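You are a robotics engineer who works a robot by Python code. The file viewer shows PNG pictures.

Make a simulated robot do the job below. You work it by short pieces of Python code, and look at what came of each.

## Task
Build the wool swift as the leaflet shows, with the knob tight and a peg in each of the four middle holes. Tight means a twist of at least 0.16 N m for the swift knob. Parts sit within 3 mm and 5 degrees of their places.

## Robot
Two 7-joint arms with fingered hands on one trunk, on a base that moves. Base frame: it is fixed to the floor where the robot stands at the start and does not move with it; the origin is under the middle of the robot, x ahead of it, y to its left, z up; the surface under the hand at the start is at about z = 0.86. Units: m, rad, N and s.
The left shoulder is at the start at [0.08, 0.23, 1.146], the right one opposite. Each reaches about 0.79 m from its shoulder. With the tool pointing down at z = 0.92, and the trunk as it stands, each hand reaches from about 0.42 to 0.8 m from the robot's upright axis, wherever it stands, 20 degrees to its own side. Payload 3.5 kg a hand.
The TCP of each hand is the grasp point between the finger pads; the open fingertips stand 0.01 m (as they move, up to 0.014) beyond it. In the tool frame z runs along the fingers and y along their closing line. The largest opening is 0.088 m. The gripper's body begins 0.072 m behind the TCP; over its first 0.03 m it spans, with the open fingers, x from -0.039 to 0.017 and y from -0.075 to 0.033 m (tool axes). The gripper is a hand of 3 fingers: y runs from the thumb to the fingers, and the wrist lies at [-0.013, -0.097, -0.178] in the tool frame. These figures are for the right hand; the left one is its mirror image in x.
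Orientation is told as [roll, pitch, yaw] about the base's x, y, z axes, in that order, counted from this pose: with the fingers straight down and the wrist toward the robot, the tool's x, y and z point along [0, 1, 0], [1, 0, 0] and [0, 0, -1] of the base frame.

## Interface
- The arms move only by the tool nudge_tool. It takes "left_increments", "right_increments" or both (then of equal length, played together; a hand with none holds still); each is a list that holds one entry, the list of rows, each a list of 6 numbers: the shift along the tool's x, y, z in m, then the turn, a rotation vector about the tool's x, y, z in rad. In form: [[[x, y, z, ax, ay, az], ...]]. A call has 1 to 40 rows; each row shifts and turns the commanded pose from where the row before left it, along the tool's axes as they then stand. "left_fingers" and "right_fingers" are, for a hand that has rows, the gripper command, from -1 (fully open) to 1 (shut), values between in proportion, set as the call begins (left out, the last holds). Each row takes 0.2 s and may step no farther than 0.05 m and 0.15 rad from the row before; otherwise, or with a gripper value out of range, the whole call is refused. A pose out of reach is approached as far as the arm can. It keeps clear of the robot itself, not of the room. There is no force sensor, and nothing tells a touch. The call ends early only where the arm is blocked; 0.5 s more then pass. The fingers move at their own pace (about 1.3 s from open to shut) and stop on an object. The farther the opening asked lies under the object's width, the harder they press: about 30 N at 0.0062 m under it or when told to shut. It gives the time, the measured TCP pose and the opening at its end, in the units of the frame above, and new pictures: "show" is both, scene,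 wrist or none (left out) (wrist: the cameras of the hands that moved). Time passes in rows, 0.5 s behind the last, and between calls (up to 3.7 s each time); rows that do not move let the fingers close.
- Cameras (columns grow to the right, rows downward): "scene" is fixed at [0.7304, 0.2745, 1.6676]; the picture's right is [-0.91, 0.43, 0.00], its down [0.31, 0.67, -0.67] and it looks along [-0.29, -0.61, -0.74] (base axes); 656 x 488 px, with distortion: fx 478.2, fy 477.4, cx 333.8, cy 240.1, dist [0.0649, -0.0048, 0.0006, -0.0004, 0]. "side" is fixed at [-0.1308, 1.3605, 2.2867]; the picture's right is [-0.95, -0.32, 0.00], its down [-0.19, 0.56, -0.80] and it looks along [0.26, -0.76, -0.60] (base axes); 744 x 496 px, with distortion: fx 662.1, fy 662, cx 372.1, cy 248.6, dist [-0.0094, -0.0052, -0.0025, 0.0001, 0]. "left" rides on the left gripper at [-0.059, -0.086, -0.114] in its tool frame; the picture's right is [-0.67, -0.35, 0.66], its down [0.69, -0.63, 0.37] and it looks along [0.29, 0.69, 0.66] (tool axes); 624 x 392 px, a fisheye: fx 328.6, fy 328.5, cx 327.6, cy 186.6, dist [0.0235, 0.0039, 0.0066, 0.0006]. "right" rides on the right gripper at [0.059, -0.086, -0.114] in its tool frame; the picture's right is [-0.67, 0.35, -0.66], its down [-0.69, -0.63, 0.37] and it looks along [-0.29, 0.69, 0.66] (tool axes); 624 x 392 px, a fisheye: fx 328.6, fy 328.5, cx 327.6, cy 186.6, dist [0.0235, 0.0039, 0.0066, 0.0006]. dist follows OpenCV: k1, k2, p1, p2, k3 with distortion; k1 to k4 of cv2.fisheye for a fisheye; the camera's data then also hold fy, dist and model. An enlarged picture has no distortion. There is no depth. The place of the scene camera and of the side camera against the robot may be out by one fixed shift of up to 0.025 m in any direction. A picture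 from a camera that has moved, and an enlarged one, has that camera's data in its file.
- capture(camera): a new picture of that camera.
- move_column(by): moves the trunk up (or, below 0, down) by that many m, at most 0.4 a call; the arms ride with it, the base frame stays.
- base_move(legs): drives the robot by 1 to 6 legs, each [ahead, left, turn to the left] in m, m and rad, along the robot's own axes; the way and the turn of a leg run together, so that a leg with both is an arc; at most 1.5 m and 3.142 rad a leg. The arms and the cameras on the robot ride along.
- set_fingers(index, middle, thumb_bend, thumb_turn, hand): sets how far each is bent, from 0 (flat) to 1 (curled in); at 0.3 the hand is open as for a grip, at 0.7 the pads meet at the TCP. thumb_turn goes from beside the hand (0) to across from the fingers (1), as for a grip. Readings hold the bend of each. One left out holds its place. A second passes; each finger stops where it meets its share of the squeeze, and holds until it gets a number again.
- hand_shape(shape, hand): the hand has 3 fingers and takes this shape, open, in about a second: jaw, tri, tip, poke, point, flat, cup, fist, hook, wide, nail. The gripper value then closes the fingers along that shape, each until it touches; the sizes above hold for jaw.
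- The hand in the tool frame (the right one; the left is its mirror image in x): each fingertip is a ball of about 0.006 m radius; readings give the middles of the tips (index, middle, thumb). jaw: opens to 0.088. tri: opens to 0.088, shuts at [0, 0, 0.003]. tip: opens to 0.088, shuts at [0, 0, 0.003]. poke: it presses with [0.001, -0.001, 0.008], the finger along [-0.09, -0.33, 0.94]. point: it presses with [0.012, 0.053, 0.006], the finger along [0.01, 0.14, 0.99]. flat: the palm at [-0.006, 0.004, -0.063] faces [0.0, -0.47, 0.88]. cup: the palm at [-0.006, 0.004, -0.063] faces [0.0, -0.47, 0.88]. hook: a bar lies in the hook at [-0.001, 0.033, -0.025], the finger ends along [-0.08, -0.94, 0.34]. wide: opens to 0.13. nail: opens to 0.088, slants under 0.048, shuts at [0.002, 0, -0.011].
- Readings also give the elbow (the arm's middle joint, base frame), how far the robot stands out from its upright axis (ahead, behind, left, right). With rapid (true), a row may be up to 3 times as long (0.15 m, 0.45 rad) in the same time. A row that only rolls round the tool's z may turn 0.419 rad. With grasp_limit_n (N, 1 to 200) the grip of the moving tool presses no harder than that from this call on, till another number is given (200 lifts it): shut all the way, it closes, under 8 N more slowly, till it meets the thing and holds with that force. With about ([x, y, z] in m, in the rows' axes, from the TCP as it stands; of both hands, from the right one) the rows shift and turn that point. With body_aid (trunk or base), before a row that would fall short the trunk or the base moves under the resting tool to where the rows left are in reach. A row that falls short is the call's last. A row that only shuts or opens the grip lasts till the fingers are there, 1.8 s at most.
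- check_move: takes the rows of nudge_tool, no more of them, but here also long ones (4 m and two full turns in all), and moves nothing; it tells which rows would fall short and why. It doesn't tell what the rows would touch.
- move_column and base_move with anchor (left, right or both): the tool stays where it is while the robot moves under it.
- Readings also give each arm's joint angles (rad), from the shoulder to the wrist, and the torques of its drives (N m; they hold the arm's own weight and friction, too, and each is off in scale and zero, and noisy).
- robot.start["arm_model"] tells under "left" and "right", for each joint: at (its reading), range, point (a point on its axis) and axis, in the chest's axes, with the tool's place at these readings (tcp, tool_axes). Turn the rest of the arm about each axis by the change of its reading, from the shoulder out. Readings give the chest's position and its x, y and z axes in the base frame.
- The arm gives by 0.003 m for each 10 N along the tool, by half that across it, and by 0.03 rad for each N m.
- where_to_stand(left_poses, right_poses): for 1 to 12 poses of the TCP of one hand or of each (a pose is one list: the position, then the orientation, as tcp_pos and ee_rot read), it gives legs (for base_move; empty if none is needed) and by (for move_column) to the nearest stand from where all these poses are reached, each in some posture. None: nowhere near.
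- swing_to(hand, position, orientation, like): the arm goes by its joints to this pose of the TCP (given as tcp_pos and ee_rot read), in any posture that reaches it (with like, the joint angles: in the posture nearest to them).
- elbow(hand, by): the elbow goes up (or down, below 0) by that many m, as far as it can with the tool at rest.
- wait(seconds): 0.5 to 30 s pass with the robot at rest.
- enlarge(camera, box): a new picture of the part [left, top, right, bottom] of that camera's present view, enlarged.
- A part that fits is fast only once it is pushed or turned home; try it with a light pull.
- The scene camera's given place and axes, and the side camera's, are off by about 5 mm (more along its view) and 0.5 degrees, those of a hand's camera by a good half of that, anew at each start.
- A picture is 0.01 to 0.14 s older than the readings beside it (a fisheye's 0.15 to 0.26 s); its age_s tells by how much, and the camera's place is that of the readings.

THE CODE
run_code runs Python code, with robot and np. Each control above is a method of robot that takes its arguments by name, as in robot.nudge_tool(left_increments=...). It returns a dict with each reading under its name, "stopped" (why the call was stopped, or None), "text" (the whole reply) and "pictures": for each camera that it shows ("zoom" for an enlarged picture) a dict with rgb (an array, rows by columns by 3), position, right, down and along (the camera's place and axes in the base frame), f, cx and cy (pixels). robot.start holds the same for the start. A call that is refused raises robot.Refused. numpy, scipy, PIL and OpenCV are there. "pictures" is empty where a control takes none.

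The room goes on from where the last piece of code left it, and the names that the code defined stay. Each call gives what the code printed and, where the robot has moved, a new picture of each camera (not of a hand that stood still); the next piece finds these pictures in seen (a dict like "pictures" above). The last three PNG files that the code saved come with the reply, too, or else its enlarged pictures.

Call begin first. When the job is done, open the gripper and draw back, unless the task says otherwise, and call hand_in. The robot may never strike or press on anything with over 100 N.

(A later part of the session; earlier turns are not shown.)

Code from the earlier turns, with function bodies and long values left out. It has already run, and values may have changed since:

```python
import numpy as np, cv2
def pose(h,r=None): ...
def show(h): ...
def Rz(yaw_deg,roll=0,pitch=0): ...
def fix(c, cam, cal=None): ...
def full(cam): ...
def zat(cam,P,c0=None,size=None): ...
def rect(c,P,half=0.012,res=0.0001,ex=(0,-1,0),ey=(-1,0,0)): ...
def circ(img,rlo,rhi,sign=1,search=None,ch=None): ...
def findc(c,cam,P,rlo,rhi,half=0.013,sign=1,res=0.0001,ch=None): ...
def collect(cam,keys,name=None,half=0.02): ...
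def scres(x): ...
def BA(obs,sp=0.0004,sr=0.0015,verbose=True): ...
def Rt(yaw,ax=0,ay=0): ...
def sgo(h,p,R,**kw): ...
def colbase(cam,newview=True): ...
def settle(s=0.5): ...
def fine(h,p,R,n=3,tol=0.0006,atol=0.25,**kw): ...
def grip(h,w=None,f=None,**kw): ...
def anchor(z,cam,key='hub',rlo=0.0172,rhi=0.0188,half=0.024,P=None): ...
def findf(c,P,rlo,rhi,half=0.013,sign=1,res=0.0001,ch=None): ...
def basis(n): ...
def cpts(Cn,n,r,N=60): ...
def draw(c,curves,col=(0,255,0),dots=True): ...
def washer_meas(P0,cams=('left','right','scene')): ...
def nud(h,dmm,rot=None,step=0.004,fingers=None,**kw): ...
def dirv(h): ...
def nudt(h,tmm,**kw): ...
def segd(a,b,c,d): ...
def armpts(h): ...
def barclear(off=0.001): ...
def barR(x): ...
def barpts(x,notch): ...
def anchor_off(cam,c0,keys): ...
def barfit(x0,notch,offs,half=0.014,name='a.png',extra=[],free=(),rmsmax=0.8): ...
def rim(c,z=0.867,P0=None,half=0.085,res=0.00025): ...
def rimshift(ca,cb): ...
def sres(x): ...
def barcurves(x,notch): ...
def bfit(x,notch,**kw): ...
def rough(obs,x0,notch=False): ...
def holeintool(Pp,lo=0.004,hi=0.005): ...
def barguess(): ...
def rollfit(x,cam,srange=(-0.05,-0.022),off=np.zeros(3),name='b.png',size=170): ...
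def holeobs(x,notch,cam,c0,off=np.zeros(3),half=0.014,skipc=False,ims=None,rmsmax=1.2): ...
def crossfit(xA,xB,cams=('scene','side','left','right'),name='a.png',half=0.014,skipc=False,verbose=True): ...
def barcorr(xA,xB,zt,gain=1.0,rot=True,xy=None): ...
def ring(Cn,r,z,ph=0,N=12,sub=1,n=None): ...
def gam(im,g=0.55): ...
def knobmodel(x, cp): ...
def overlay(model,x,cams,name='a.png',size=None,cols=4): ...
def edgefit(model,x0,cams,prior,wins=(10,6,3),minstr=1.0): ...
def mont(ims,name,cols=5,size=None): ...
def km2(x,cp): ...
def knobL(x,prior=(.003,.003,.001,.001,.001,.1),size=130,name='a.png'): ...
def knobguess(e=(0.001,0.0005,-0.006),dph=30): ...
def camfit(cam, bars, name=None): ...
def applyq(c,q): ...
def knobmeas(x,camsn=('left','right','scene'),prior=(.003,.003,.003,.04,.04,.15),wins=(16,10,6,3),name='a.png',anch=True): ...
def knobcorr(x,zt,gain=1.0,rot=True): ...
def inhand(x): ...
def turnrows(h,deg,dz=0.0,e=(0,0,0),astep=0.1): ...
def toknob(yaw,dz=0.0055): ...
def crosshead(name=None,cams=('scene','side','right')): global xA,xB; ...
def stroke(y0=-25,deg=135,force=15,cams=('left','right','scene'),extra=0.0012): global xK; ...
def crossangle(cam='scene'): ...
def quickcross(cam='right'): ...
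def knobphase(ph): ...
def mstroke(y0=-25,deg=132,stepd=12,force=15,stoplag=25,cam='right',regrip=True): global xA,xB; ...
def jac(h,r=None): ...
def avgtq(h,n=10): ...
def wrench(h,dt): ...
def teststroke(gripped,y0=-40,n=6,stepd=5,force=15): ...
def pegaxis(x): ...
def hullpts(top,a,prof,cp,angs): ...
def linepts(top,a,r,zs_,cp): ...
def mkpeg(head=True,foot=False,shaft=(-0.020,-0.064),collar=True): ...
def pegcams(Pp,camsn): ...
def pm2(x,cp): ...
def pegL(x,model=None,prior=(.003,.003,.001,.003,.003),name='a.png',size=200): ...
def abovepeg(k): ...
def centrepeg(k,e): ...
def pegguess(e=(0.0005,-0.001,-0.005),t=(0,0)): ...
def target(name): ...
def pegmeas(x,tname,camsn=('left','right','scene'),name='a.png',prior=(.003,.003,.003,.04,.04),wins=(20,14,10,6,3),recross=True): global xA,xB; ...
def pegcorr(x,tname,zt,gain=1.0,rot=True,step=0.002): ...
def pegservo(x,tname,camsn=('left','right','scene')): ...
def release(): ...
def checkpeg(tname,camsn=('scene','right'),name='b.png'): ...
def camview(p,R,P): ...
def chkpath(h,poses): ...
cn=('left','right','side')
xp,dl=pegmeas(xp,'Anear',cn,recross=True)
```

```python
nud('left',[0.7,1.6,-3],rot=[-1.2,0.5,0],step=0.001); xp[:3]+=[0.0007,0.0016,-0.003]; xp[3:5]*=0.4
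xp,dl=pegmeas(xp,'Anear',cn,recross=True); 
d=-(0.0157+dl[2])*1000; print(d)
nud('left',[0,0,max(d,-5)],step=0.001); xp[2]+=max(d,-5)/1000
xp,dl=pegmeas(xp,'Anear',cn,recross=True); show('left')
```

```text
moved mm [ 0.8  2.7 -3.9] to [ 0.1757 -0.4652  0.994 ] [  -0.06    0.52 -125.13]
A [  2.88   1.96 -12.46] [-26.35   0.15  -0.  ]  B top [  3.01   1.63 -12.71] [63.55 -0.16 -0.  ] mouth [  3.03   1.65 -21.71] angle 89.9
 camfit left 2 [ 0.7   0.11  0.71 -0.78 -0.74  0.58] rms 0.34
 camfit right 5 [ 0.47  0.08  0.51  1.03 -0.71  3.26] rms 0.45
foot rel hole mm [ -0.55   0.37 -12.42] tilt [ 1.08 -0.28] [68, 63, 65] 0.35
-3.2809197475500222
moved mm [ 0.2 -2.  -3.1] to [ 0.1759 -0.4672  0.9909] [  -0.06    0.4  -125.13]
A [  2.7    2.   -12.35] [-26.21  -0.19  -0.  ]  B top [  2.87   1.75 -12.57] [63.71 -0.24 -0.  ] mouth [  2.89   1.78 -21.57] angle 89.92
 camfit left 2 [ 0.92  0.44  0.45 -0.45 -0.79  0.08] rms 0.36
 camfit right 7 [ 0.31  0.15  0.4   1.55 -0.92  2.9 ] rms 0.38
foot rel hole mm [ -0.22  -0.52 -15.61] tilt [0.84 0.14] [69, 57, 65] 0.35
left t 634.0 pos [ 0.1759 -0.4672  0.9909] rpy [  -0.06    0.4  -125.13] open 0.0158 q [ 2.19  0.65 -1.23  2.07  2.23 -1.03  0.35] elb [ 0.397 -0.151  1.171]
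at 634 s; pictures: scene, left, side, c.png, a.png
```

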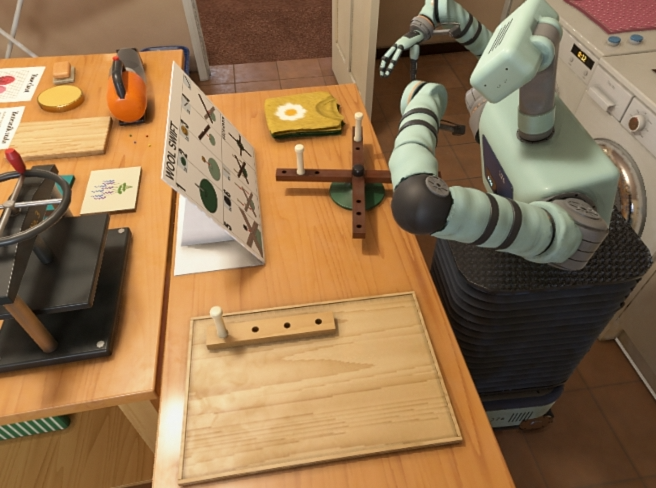

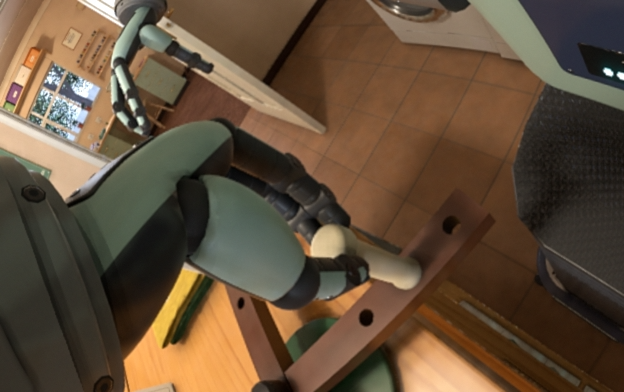

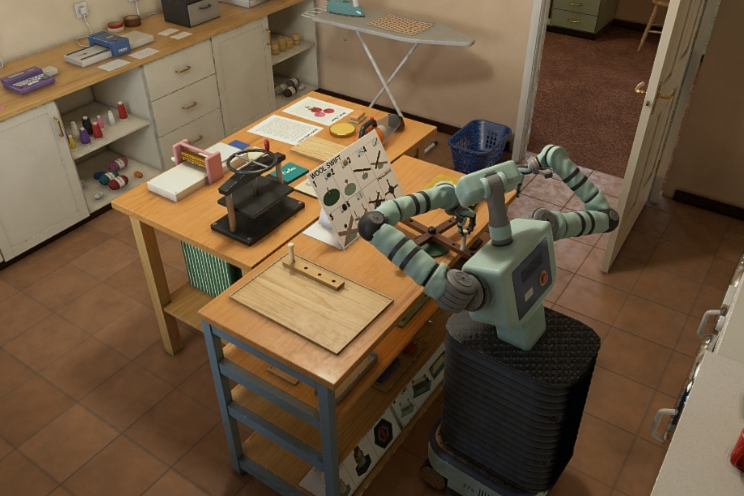

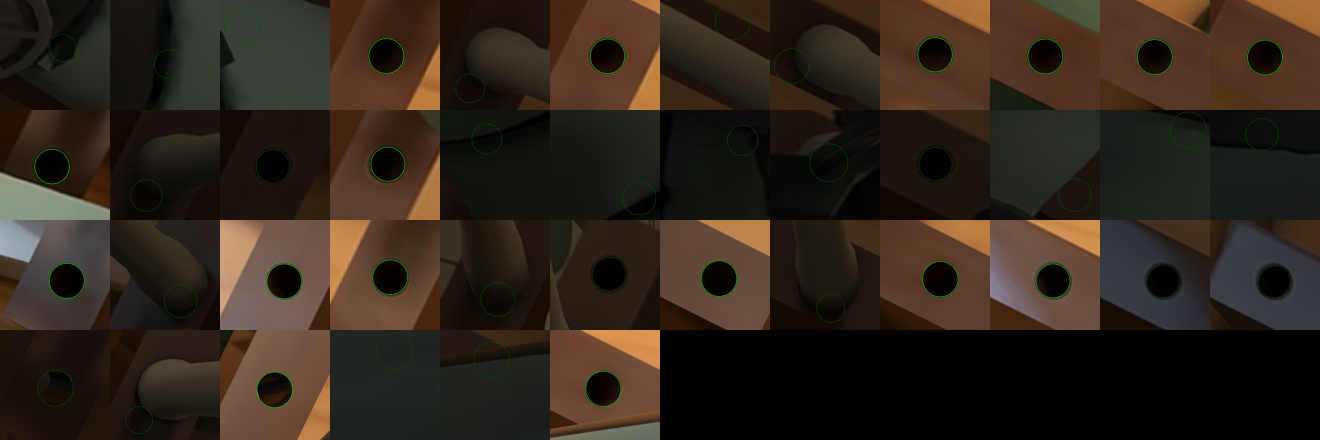

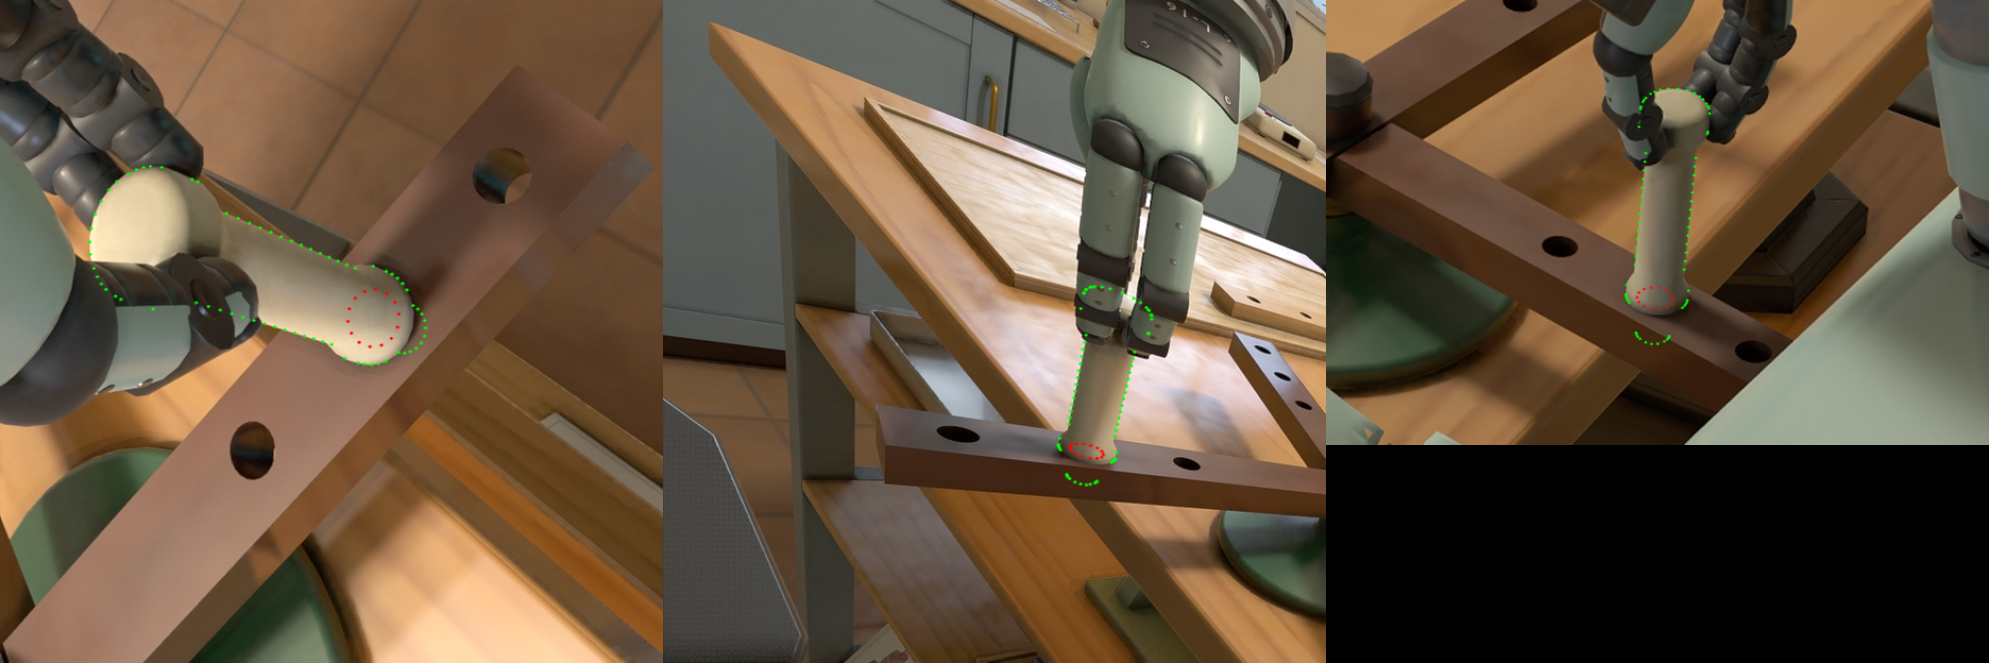

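```python
release(); show('left')
crosshead(cams=('scene','side','right')); y,cams=checkpeg('Anear',('side','right','left'))
```

```text
moved mm [0.1 1.5 1.7] to [ 0.176  -0.4657  0.9926] [  -0.06    0.52 -125.13]
open 0.0428 bend [0.51, 0.5, 0.51, 1.0] tips [[-0.0054, 0.0277, 0.0025], [0.0087, 0.0276, 0.0029], [-0.0008, -0.028, 0.003]]
left t 638.6 pos [ 0.1746 -0.4652  1.0534] rpy [  -0.06    0.52 -125.13] open 0.0428 q [ 2.28  0.67 -1.13  1.97  2.44 -1.17  0.33] elb [ 0.384 -0.148  1.201]
A [  2.87   1.89 -12.48] [-26.13   0.13  -0.  ]  B top [  3.04   1.77 -12.55] [63.82 -0.11 -0.  ] mouth [  3.05   1.79 -21.55] angle 89.94
 camfit right 5 [ 0.65  0.59  0.51  0.31 -0.52  2.26] rms 0.38
 camfit left 1 [ 1.39  0.4  -0.06  0.4  -0.85  0.46] rms 0.52
Anear collar rel hole mm [-0.5  -0.57 -1.1 ] tilt [-0.07  0.07] [69, 69, 69] 0.43
at 639 s; pictures: scene, left, side, b.png
```

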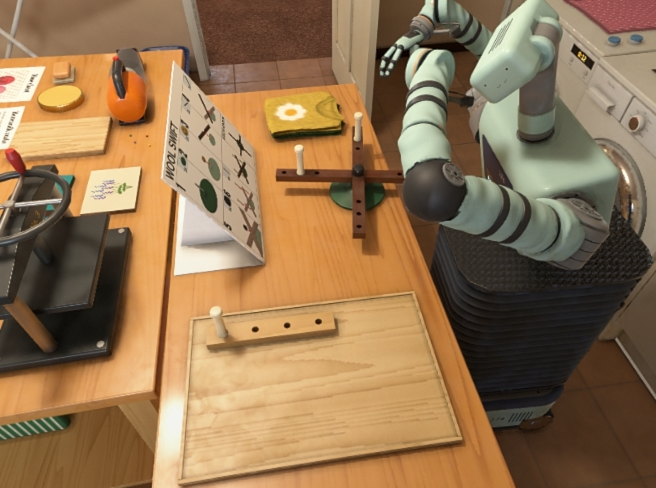

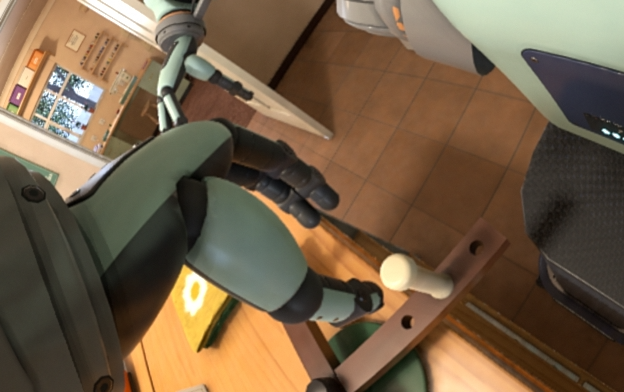

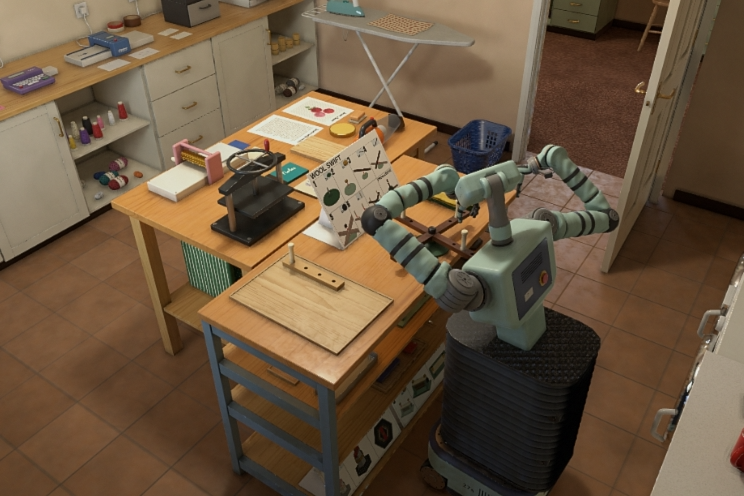

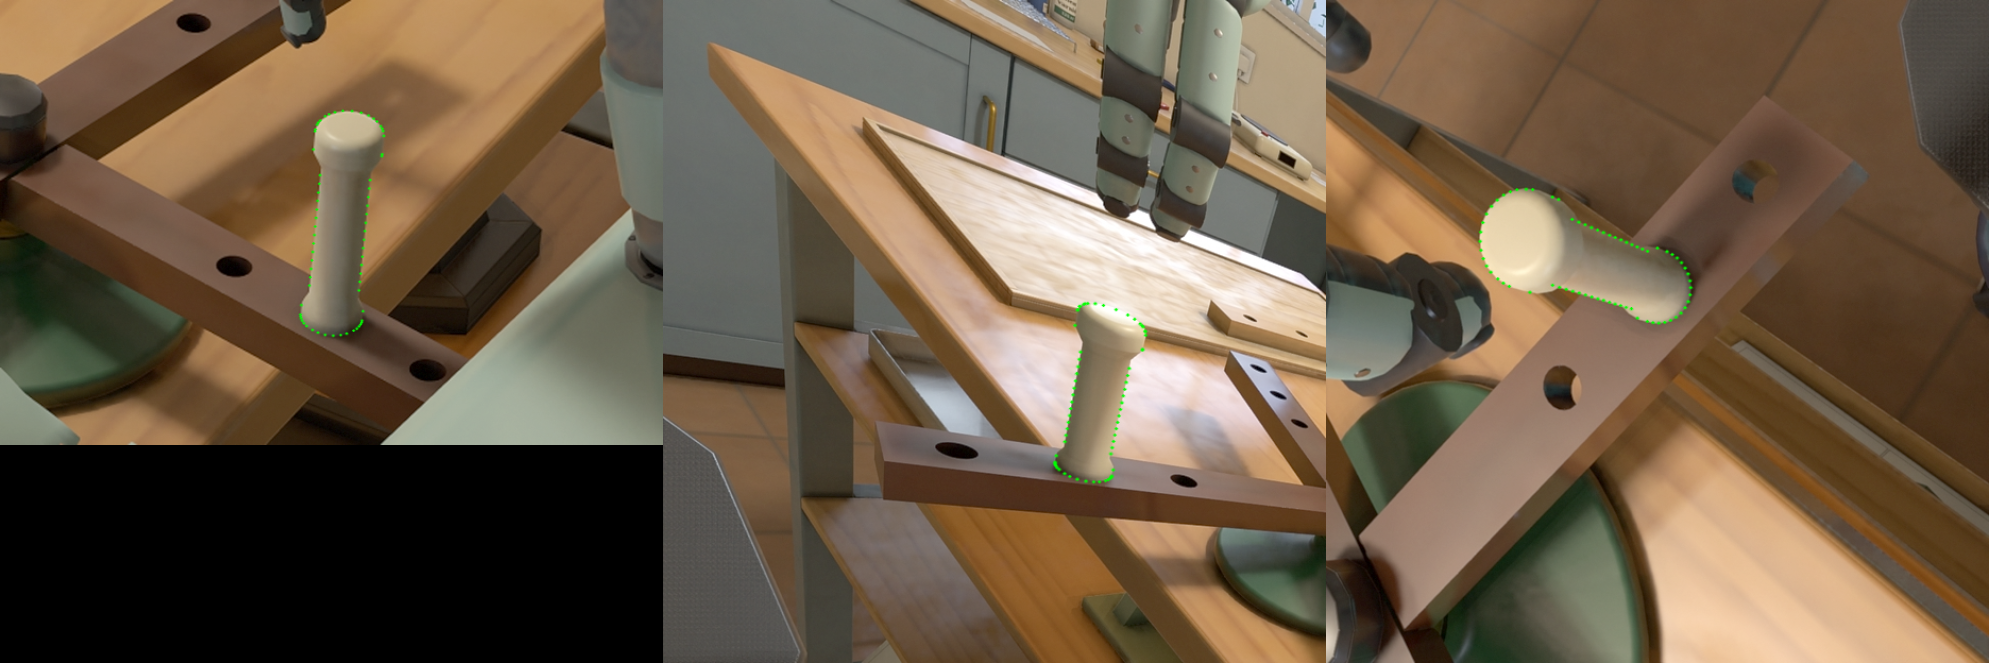

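```python
r=sgo('left',[0.32,-0.36,1.07],Rz(-90))
if r: r=sgo('left',[0.52,-0.22,1.06],Rz(-45))
if r: y,e=abovepeg(3)
```

```text
err mm,deg [ 3.6 -0.9 -1.3] [-0.23 -0.    0.27]
left t 640.6 pos [ 0.3236 -0.3609  1.0687] rpy [  0.    -0.23 -89.73] open 0.0428 q [ 2.26  1.23 -1.24  2.13  2.4  -1.22  0.59] elb [0.371 0.021 1.198]
err mm,deg [-0.5  0.8  0.3] [ 0.28 -0.12 -0.15]
left t 643.5 pos [ 0.5195 -0.2192  1.0603] rpy [  0.29   0.11 -45.15] open 0.0428 q [ 2.2   1.57 -1.43  1.92  2.19 -1.38  0.82] elb [0.33  0.105 1.169]
err mm,deg [-2.39 -0.08  1.  ] [-0.47  0.24 -0.05]
left t 645.5 pos [ 0.7227 -0.2551  1.021 ] rpy [ -0.52  -0.11 -40.05] open 0.042 q [ 2.01  1.01 -1.4   0.88  2.2  -1.34  0.31] elb [ 0.414 -0.035  1.133]
err mm,deg [-0.49 -0.48  0.4 ] [ 0.21 -0.1  -0.05]
left t 646.9 pos [ 0.7246 -0.2555  0.9784] rpy [  0.23   0.06 -40.05] open 0.042 q [ 1.93  1.03 -1.4   0.96  2.12 -1.23  0.32] elb [ 0.417 -0.029  1.116]
peg top in tool mm [ 0.66 -0.91 16.82] axis tilt deg [ 0.2  -0.11] [69] 0.39
at 647 s; pictures: scene, left, side, a.png
```

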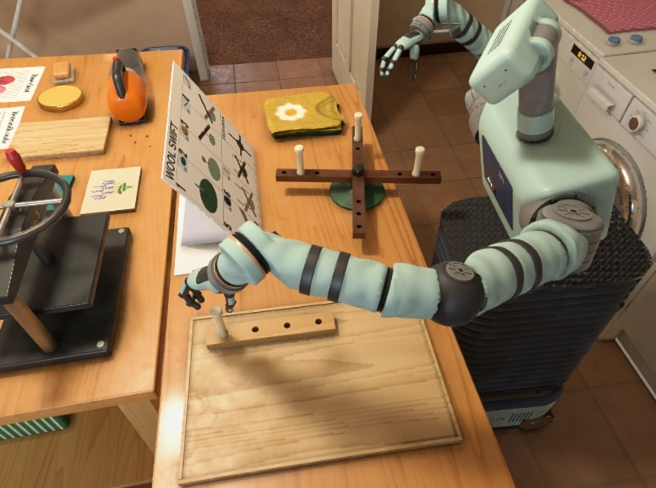

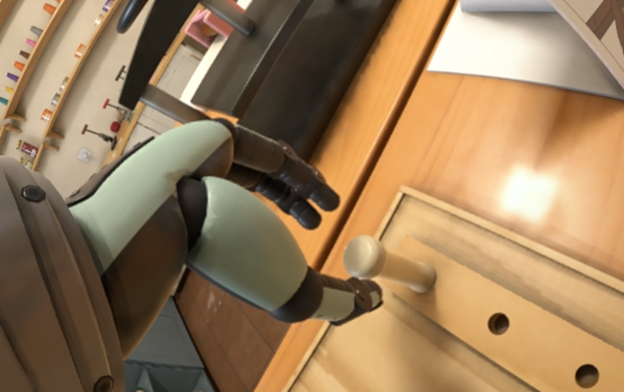

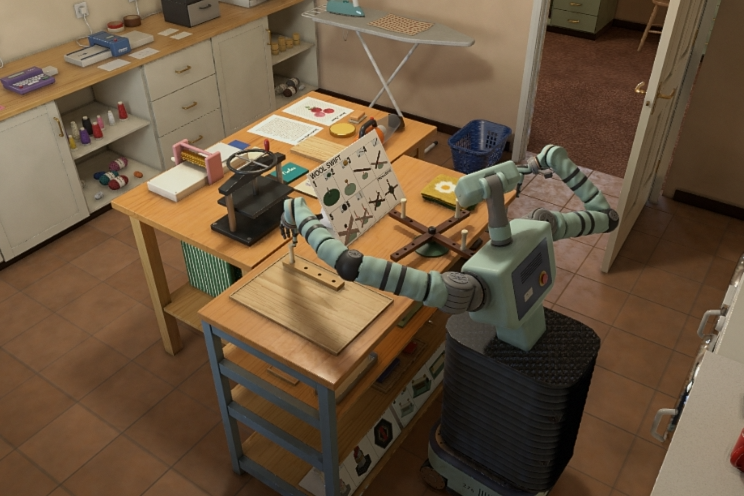

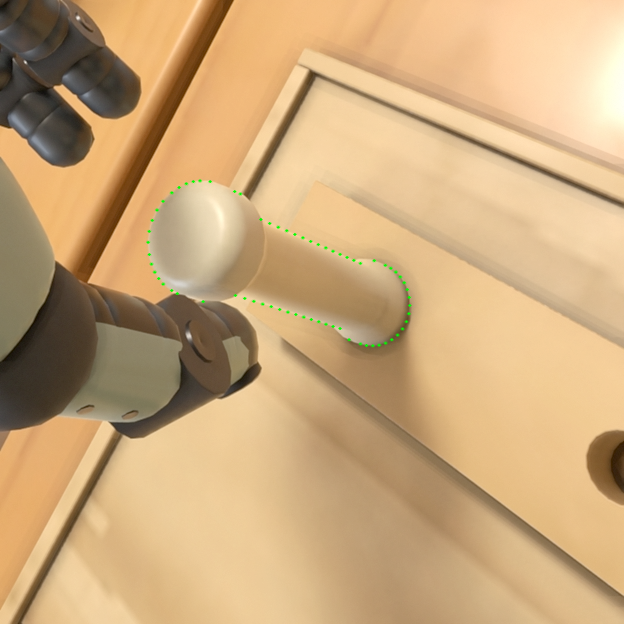

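```python
y,e=centrepeg(3,e); show('left')
```

```text
moved mm [ -0.7   0.8 -20.1] to [ 0.724  -0.2552  0.9579] [  0.23   0.06 -40.05]
peg top in tool mm [ 2.06  0.7  -2.71] axis tilt deg [ 0.13 -0.03] [67] 0.34
moved mm [ 1.6 -1.1 -1.3] to [ 0.7256 -0.2563  0.9566] [  0.23   0.06 -40.05]
peg top in tool mm [ 1.12  0.77 -4.19] axis tilt deg [ 0.26 -0.11] [68] 0.31
left t 650.5 pos [ 0.7256 -0.2563  0.9566] rpy [  0.23   0.06 -40.05] open 0.042 q [ 1.92  1.04 -1.46  0.99  2.12 -1.16  0.3 ] elb [ 0.423 -0.023  1.11 ]
at 650 s; pictures: scene, left, side, a.png
```

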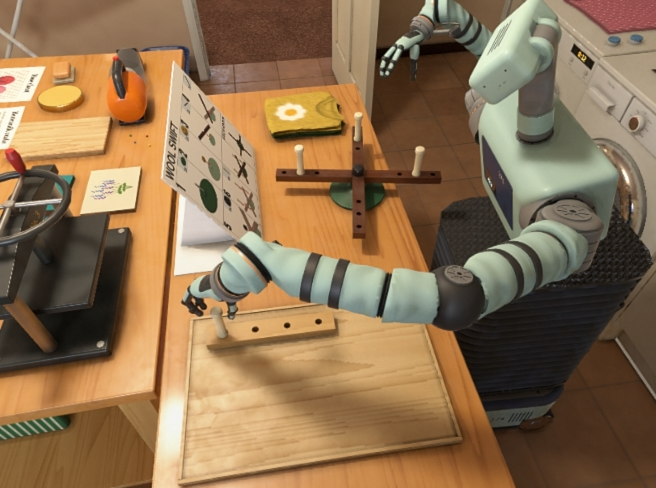

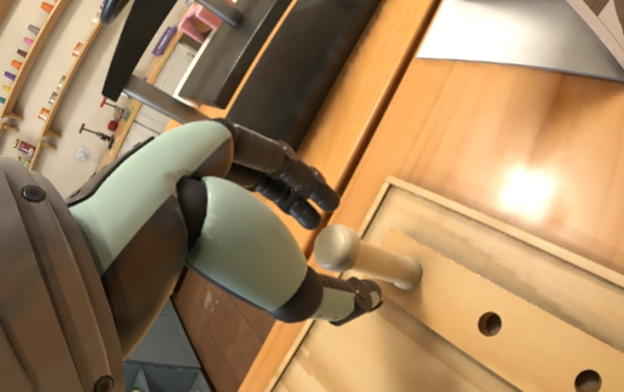

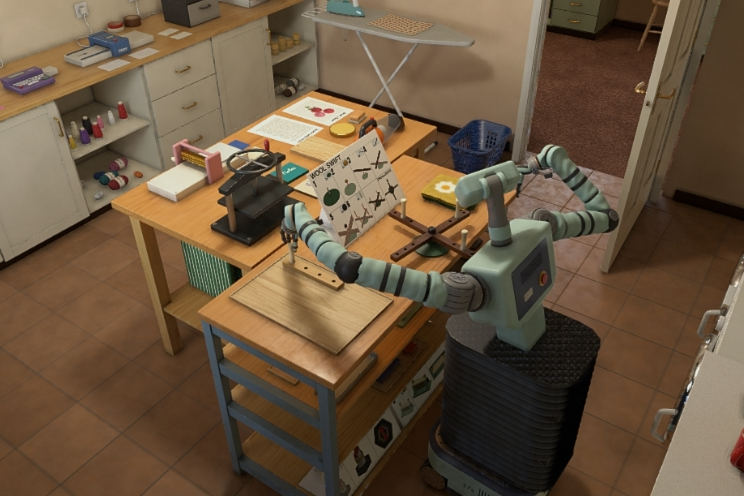

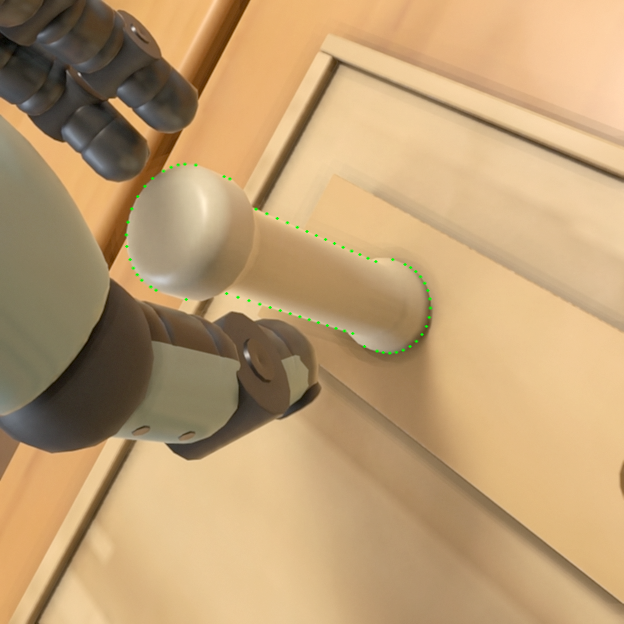

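```python
grip('left',f=1,grasp_limit_n=10); settle()
nud('left',[0,0,8],step=0.002); nud('left',[0,0,14],step=0.003); nud('left',[0,0,50],step=0.01)
y,e=pegL(pegguess(),prior=(.003,.003,.002,.08,.08)); show('left')
T=target('Bleft'); print(T)
for yaw in (-45,-55,-65):
    print(yaw,chkpath('left',[([0.55,-0.24,1.06],Rz(-42)),([T[0],T[1],1.06],Rz(yaw)),([T[0],T[1],0.99],Rz(yaw))])[:120])
p,R=pose('right'); print(camview(p,R,T),camview(p,R,T+[0,0,0.09]))
```

```text
open 0.0132 bend [0.63, 0.63, 0.64, 1.0] tips [[-0.0052, 0.0142, 0.0029], [0.01, 0.0137, 0.0043], [-0.0007, -0.0141, 0.0033]]
moved mm [-1.3  0.4  8.2] to [ 0.7243 -0.2558  0.9648] [  0.23   0.06 -40.05]
moved mm [-0.7  0.9 12.8] to [ 0.7236 -0.2549  0.9776] [  0.23   0.06 -40.05]
moved mm [ 1.3 -1.2 50.4] to [ 0.7249 -0.2561  1.028 ] [  0.23   0.06 -40.05]
peg top in tool mm [ 0.87  0.35 -7.  ] axis tilt deg [-1.62 -0.02] [68] 0.32
left t 658.3 pos [ 0.7249 -0.2561  1.028 ] rpy [  0.23   0.06 -40.05] open 0.016 q [ 2.03  0.99 -1.4   0.84  2.2  -1.36  0.3 ] elb [ 0.418 -0.045  1.136]
[ 0.3669 -0.4021  0.922 ]
-45 every row is in reach
left fingertips at the last pose, as now bent (base frame): [[0.373, -0.415, 0.986], [0.382, -0.40
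-55 every row is in reach
left fingertips at the last pose, as now bent (base frame): [[0.371, -0.416, 0.986], [0.382, -0.40
-65 every row is in reach
left fingertips at the last pose, as now bent (base frame): [[0.368, -0.416, 0.986], [0.381, -0.41
(array([161.6728,  73.1277]), np.float64(0.5409849869481724)) (array([185.5755,  20.5043]), np.float64(0.5158208392562273))
at 658 s; pictures: scene, left, side, a.png
```

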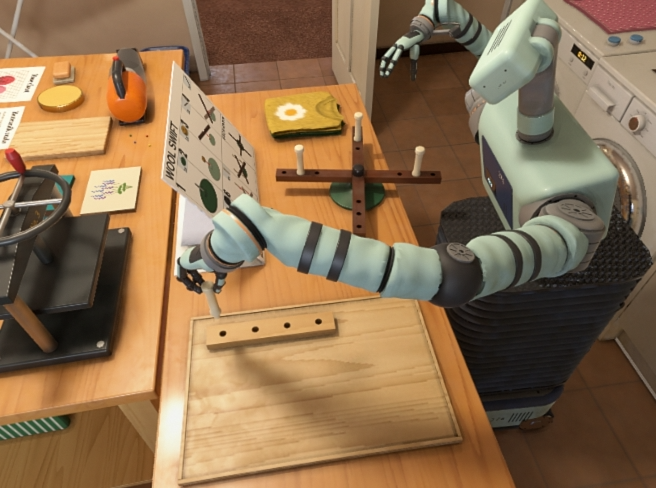

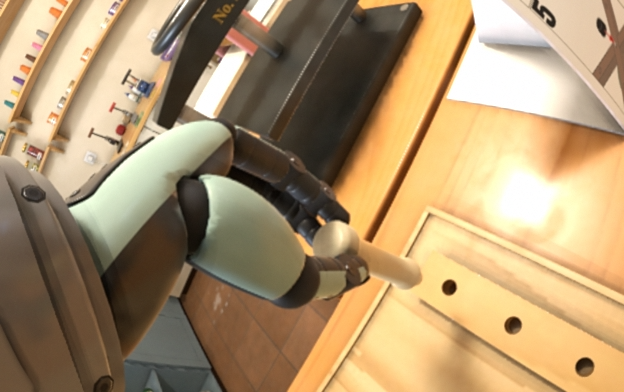

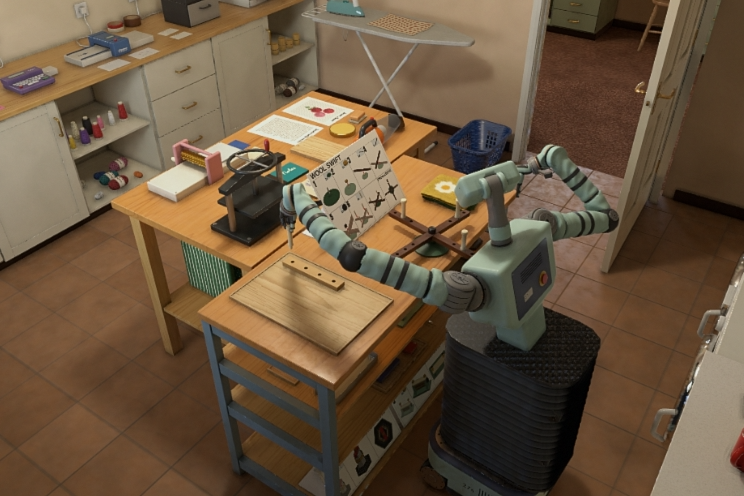

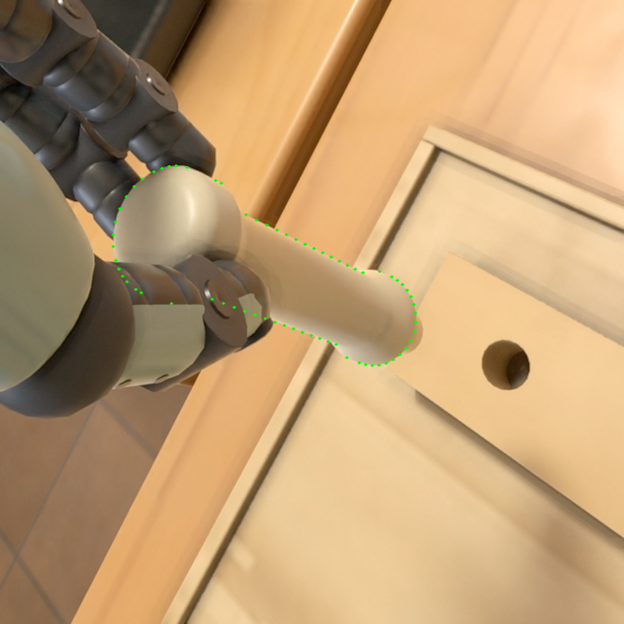

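```python
p,R=pose('left'); sgo('left',[p[0]-0.02,p[1]+0.01,1.055],Rz(-40),step=0.015)
sgo('left',[0.55,-0.24,1.06],Rz(-42))
sgo('left',[T[0],T[1],1.06],Rz(-50),step=0.025)
sgo('left',[T[0],T[1],1.025],Rz(-50),step=0.008); settle()
y,e=pegL(pegguess((0.001,0,-0.007)),prior=(.003,.003,.002,.08,.08),name='b.png')
cn=('left','right','scene')
xp,dl=pegmeas(y,'Bleft',camsn=cn)
```

```text
err mm,deg [ 0.9 -0.7  1.3] [ 0.18 -0.15 -0.05]
left t 659.4 pos [ 0.7058 -0.2468  1.0563] rpy [  0.23   0.   -40.05] open 0.016 q [ 2.07  1.07 -1.4   0.95  2.21 -1.41  0.39] elb [ 0.408 -0.024  1.148]
err mm,deg [-2.7 -0.3 -1. ] [-0.3   0.27  0.29]
left t 661.3 pos [ 0.5473 -0.2403  1.059 ] rpy [ -0.4    0.   -41.71] open 0.0142 q [ 2.11  1.46 -1.39  1.81  2.11 -1.38  0.87] elb [0.351 0.082 1.175]
err mm,deg [ 2.22 -0.93  0.2 ] [ 0.07 -0.09 -0.02]
left t 663.9 pos [ 0.3691 -0.403   1.0602] rpy [  0.11   0.   -50.02] open 0.0146 q [ 2.41  1.05 -1.4   2.06  2.08 -1.43  1.49] elb [ 0.373 -0.039  1.224]
err mm,deg [-0.68  1.57 -2.7 ] [ 0.07 -0.09 -0.02]
left t 665.4 pos [ 0.3662 -0.4005  1.0223] rpy [  0.11   0.   -50.02] open 0.0146 q [ 2.35  1.05 -1.42  2.14  1.96 -1.38  1.56] elb [ 0.378 -0.038  1.208]
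peg top in tool mm [ 3.02  2.07 -6.04] axis tilt deg [0.41 1.15] [69] 0.32
A [  2.85   1.86 -12.54] [-26.08   0.11  -0.  ]  B top [  2.96   1.59 -12.65] [63.85 -0.08 -0.  ] mouth [  2.97   1.6  -21.65] angle 89.92
 camfit left 6 [-0.16 -0.51  0.49  0.08  0.95 -0.93] rms 0.28
 camfit right 6 [ 0.57 -0.06  0.35  0.95 -0.93  3.7 ] rms 0.46
foot rel hole mm [ 0.91  2.24 15.94] tilt [0.62 1.09] [70, 72, 71] 0.46
at 666 s; pictures: scene, left, side, b.png, c.png, a.png
```

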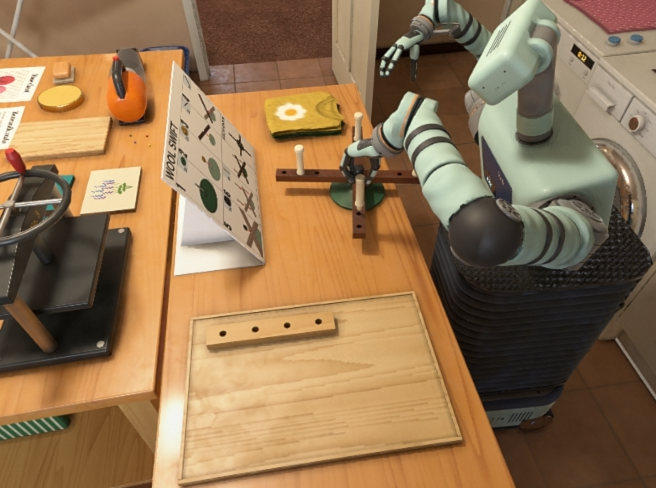

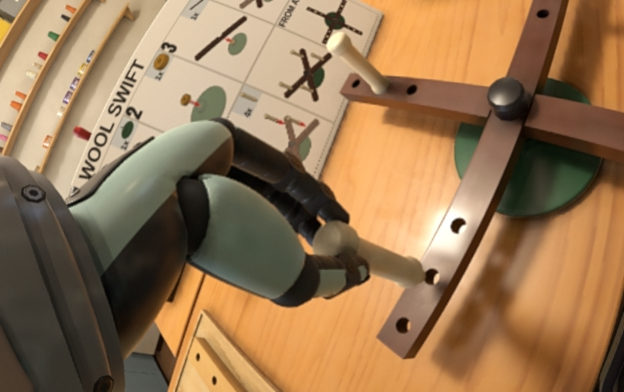

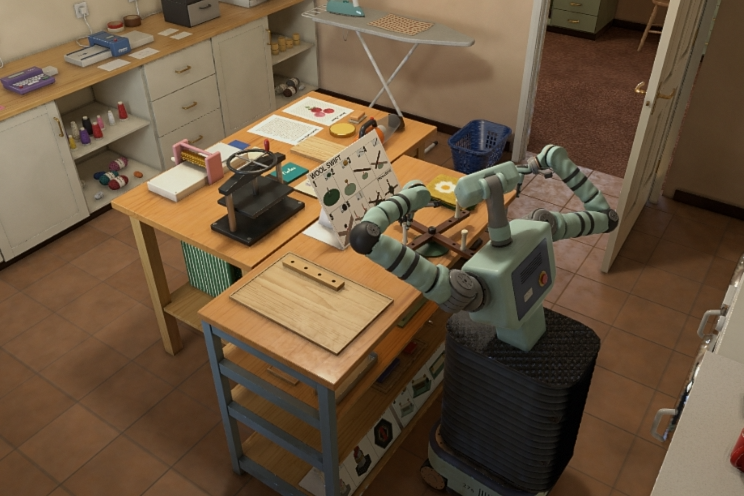

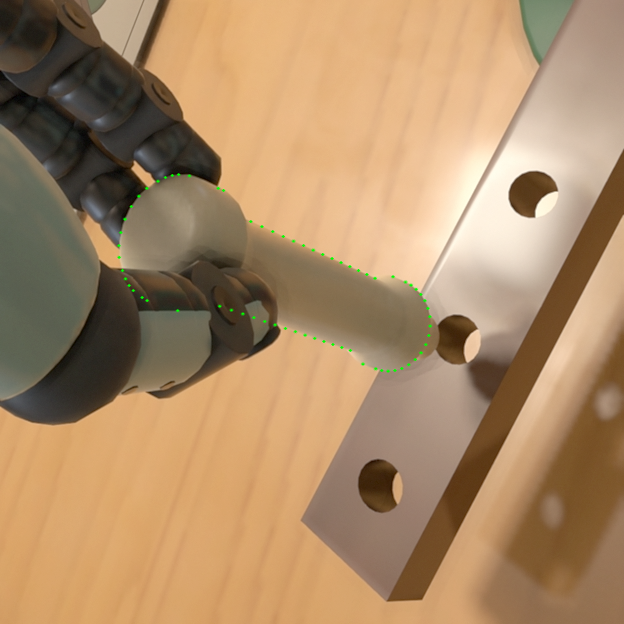

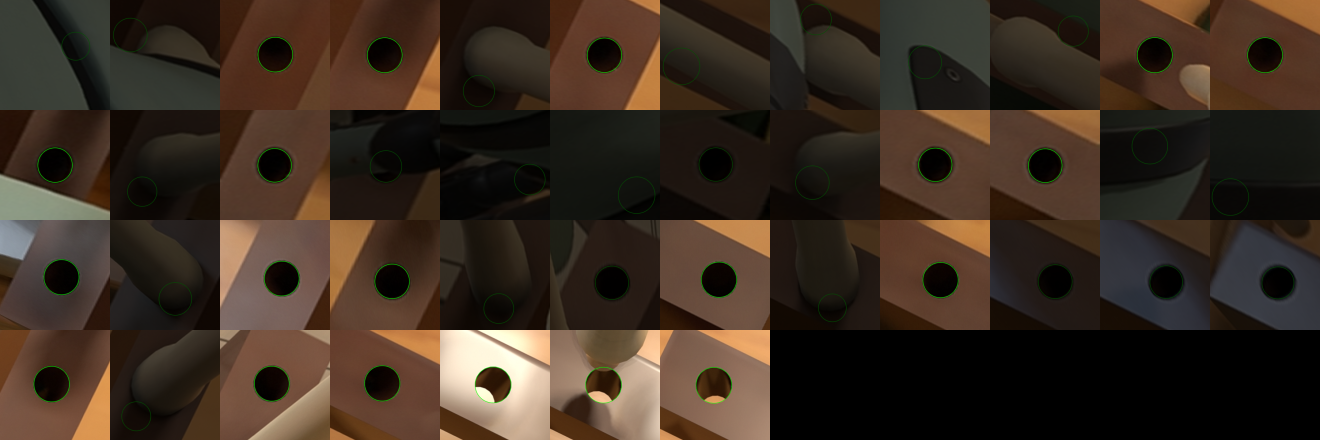

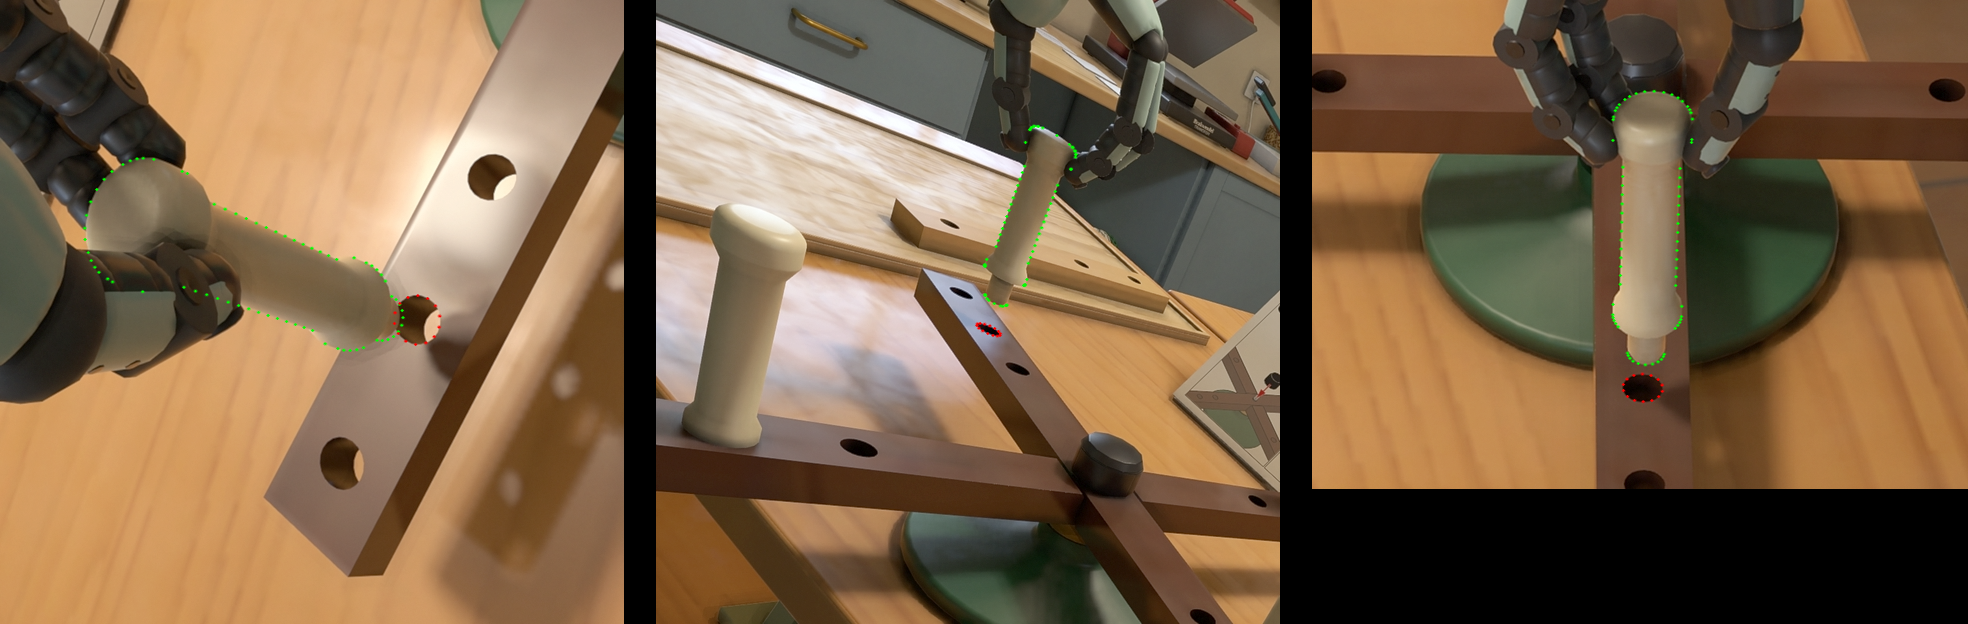

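```python
xp=pegcorr(xp,'Bleft',0.007,rot=False,step=0.002); xp,dl=pegmeas(xp,'Bleft',cn,recross=False)
for i in range(4):
    if np.hypot(*dl[:2])<0.0008 and dl[2]<0.0045: break
    xp=pegcorr(xp,'Bleft',0.003,gain=0.7,rot=False,step=0.001); xp,dl=pegmeas(xp,'Bleft',cn,recross=False)
show('left')
```

```text
cmd [-0.91 -2.24 -8.94]
moved mm [ 0.  -1.6 -7.9] to [ 0.3661 -0.4024  1.0148] [  0.11   0.   -50.02]
 camfit left 5 [ 0.7   0.08  0.86  0.45  0.48 -0.42] rms 0.3
 camfit right 5 [ 0.54  0.1   0.45  0.54 -0.74  3.44] rms 0.46
foot rel hole mm [0.46 0.6  6.57] tilt [0.62 1.  ] [71, 72, 71] 0.46
cmd [-0.32 -0.42 -3.57]
moved mm [ 0.   1.1 -3.3] to [ 0.3661 -0.4013  1.0115] [  0.11   0.   -50.02]
 camfit left 5 [ 0.57  0.63  0.55  0.29 -1.12  0.77] rms 0.29
 camfit right 5 [ 0.64  0.1   0.45  0.53 -0.74  3.37] rms 0.46
foot rel hole mm [-0.96  1.51  3.77] tilt [0.31 1.7 ] [70, 72, 71] 0.42
cmd [ 0.68 -1.05 -0.77]
moved mm [-0.2 -0.8 -1.7] to [ 0.3659 -0.4021  1.0098] [  0.06  -0.06 -50.13]
 camfit left 5 [ 0.95  1.23  0.2   1.44  0.39 -0.95] rms 0.42
 camfit right 6 [ 0.54  0.07  0.44  0.58 -0.76  3.43] rms 0.43
foot rel hole mm [-0.84 -1.17  1.99] tilt [-0.3   1.06] [68, 72, 72] 0.41
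cmd [0.59 0.82 1.01]
moved mm [ 1.1 -0.1  1.9] to [ 0.367  -0.4022  1.0117] [  0.06  -0.17 -50.13]
 camfit left 5 [-0.66  1.21  1.21  1.12  1.42 -0.85] rms 0.51
 camfit right 5 [ 0.54  0.07  0.43  0.59 -0.8   3.45] rms 0.47
foot rel hole mm [ 0.81 -0.47  4.13] tilt [-0.29  1.11] [67, 71, 71] 0.44
cmd [-0.57  0.33 -1.13]
moved mm [-1.5  0.6 -2.7] to [ 0.3655 -0.4016  1.009 ] [  0.06  -0.06 -50.13]
 camfit left 5 [-0.21 -0.24  1.2  -0.09  0.28 -2.05] rms 0.37
 camfit right 6 [ 0.51  0.16  0.38  0.5  -0.96  3.1 ] rms 0.39
foot rel hole mm [-0.79  0.65  2.63] tilt [-0.28  1.16] [69, 72, 71] 0.43
left t 673.4 pos [ 0.3655 -0.4016  1.009 ] rpy [  0.06  -0.06 -50.13] open 0.0149 q [ 2.33  1.04 -1.43  2.16  1.91 -1.37  1.58] elb [ 0.382 -0.042  1.206]
at 673 s; pictures: scene, left, side, a.png
```

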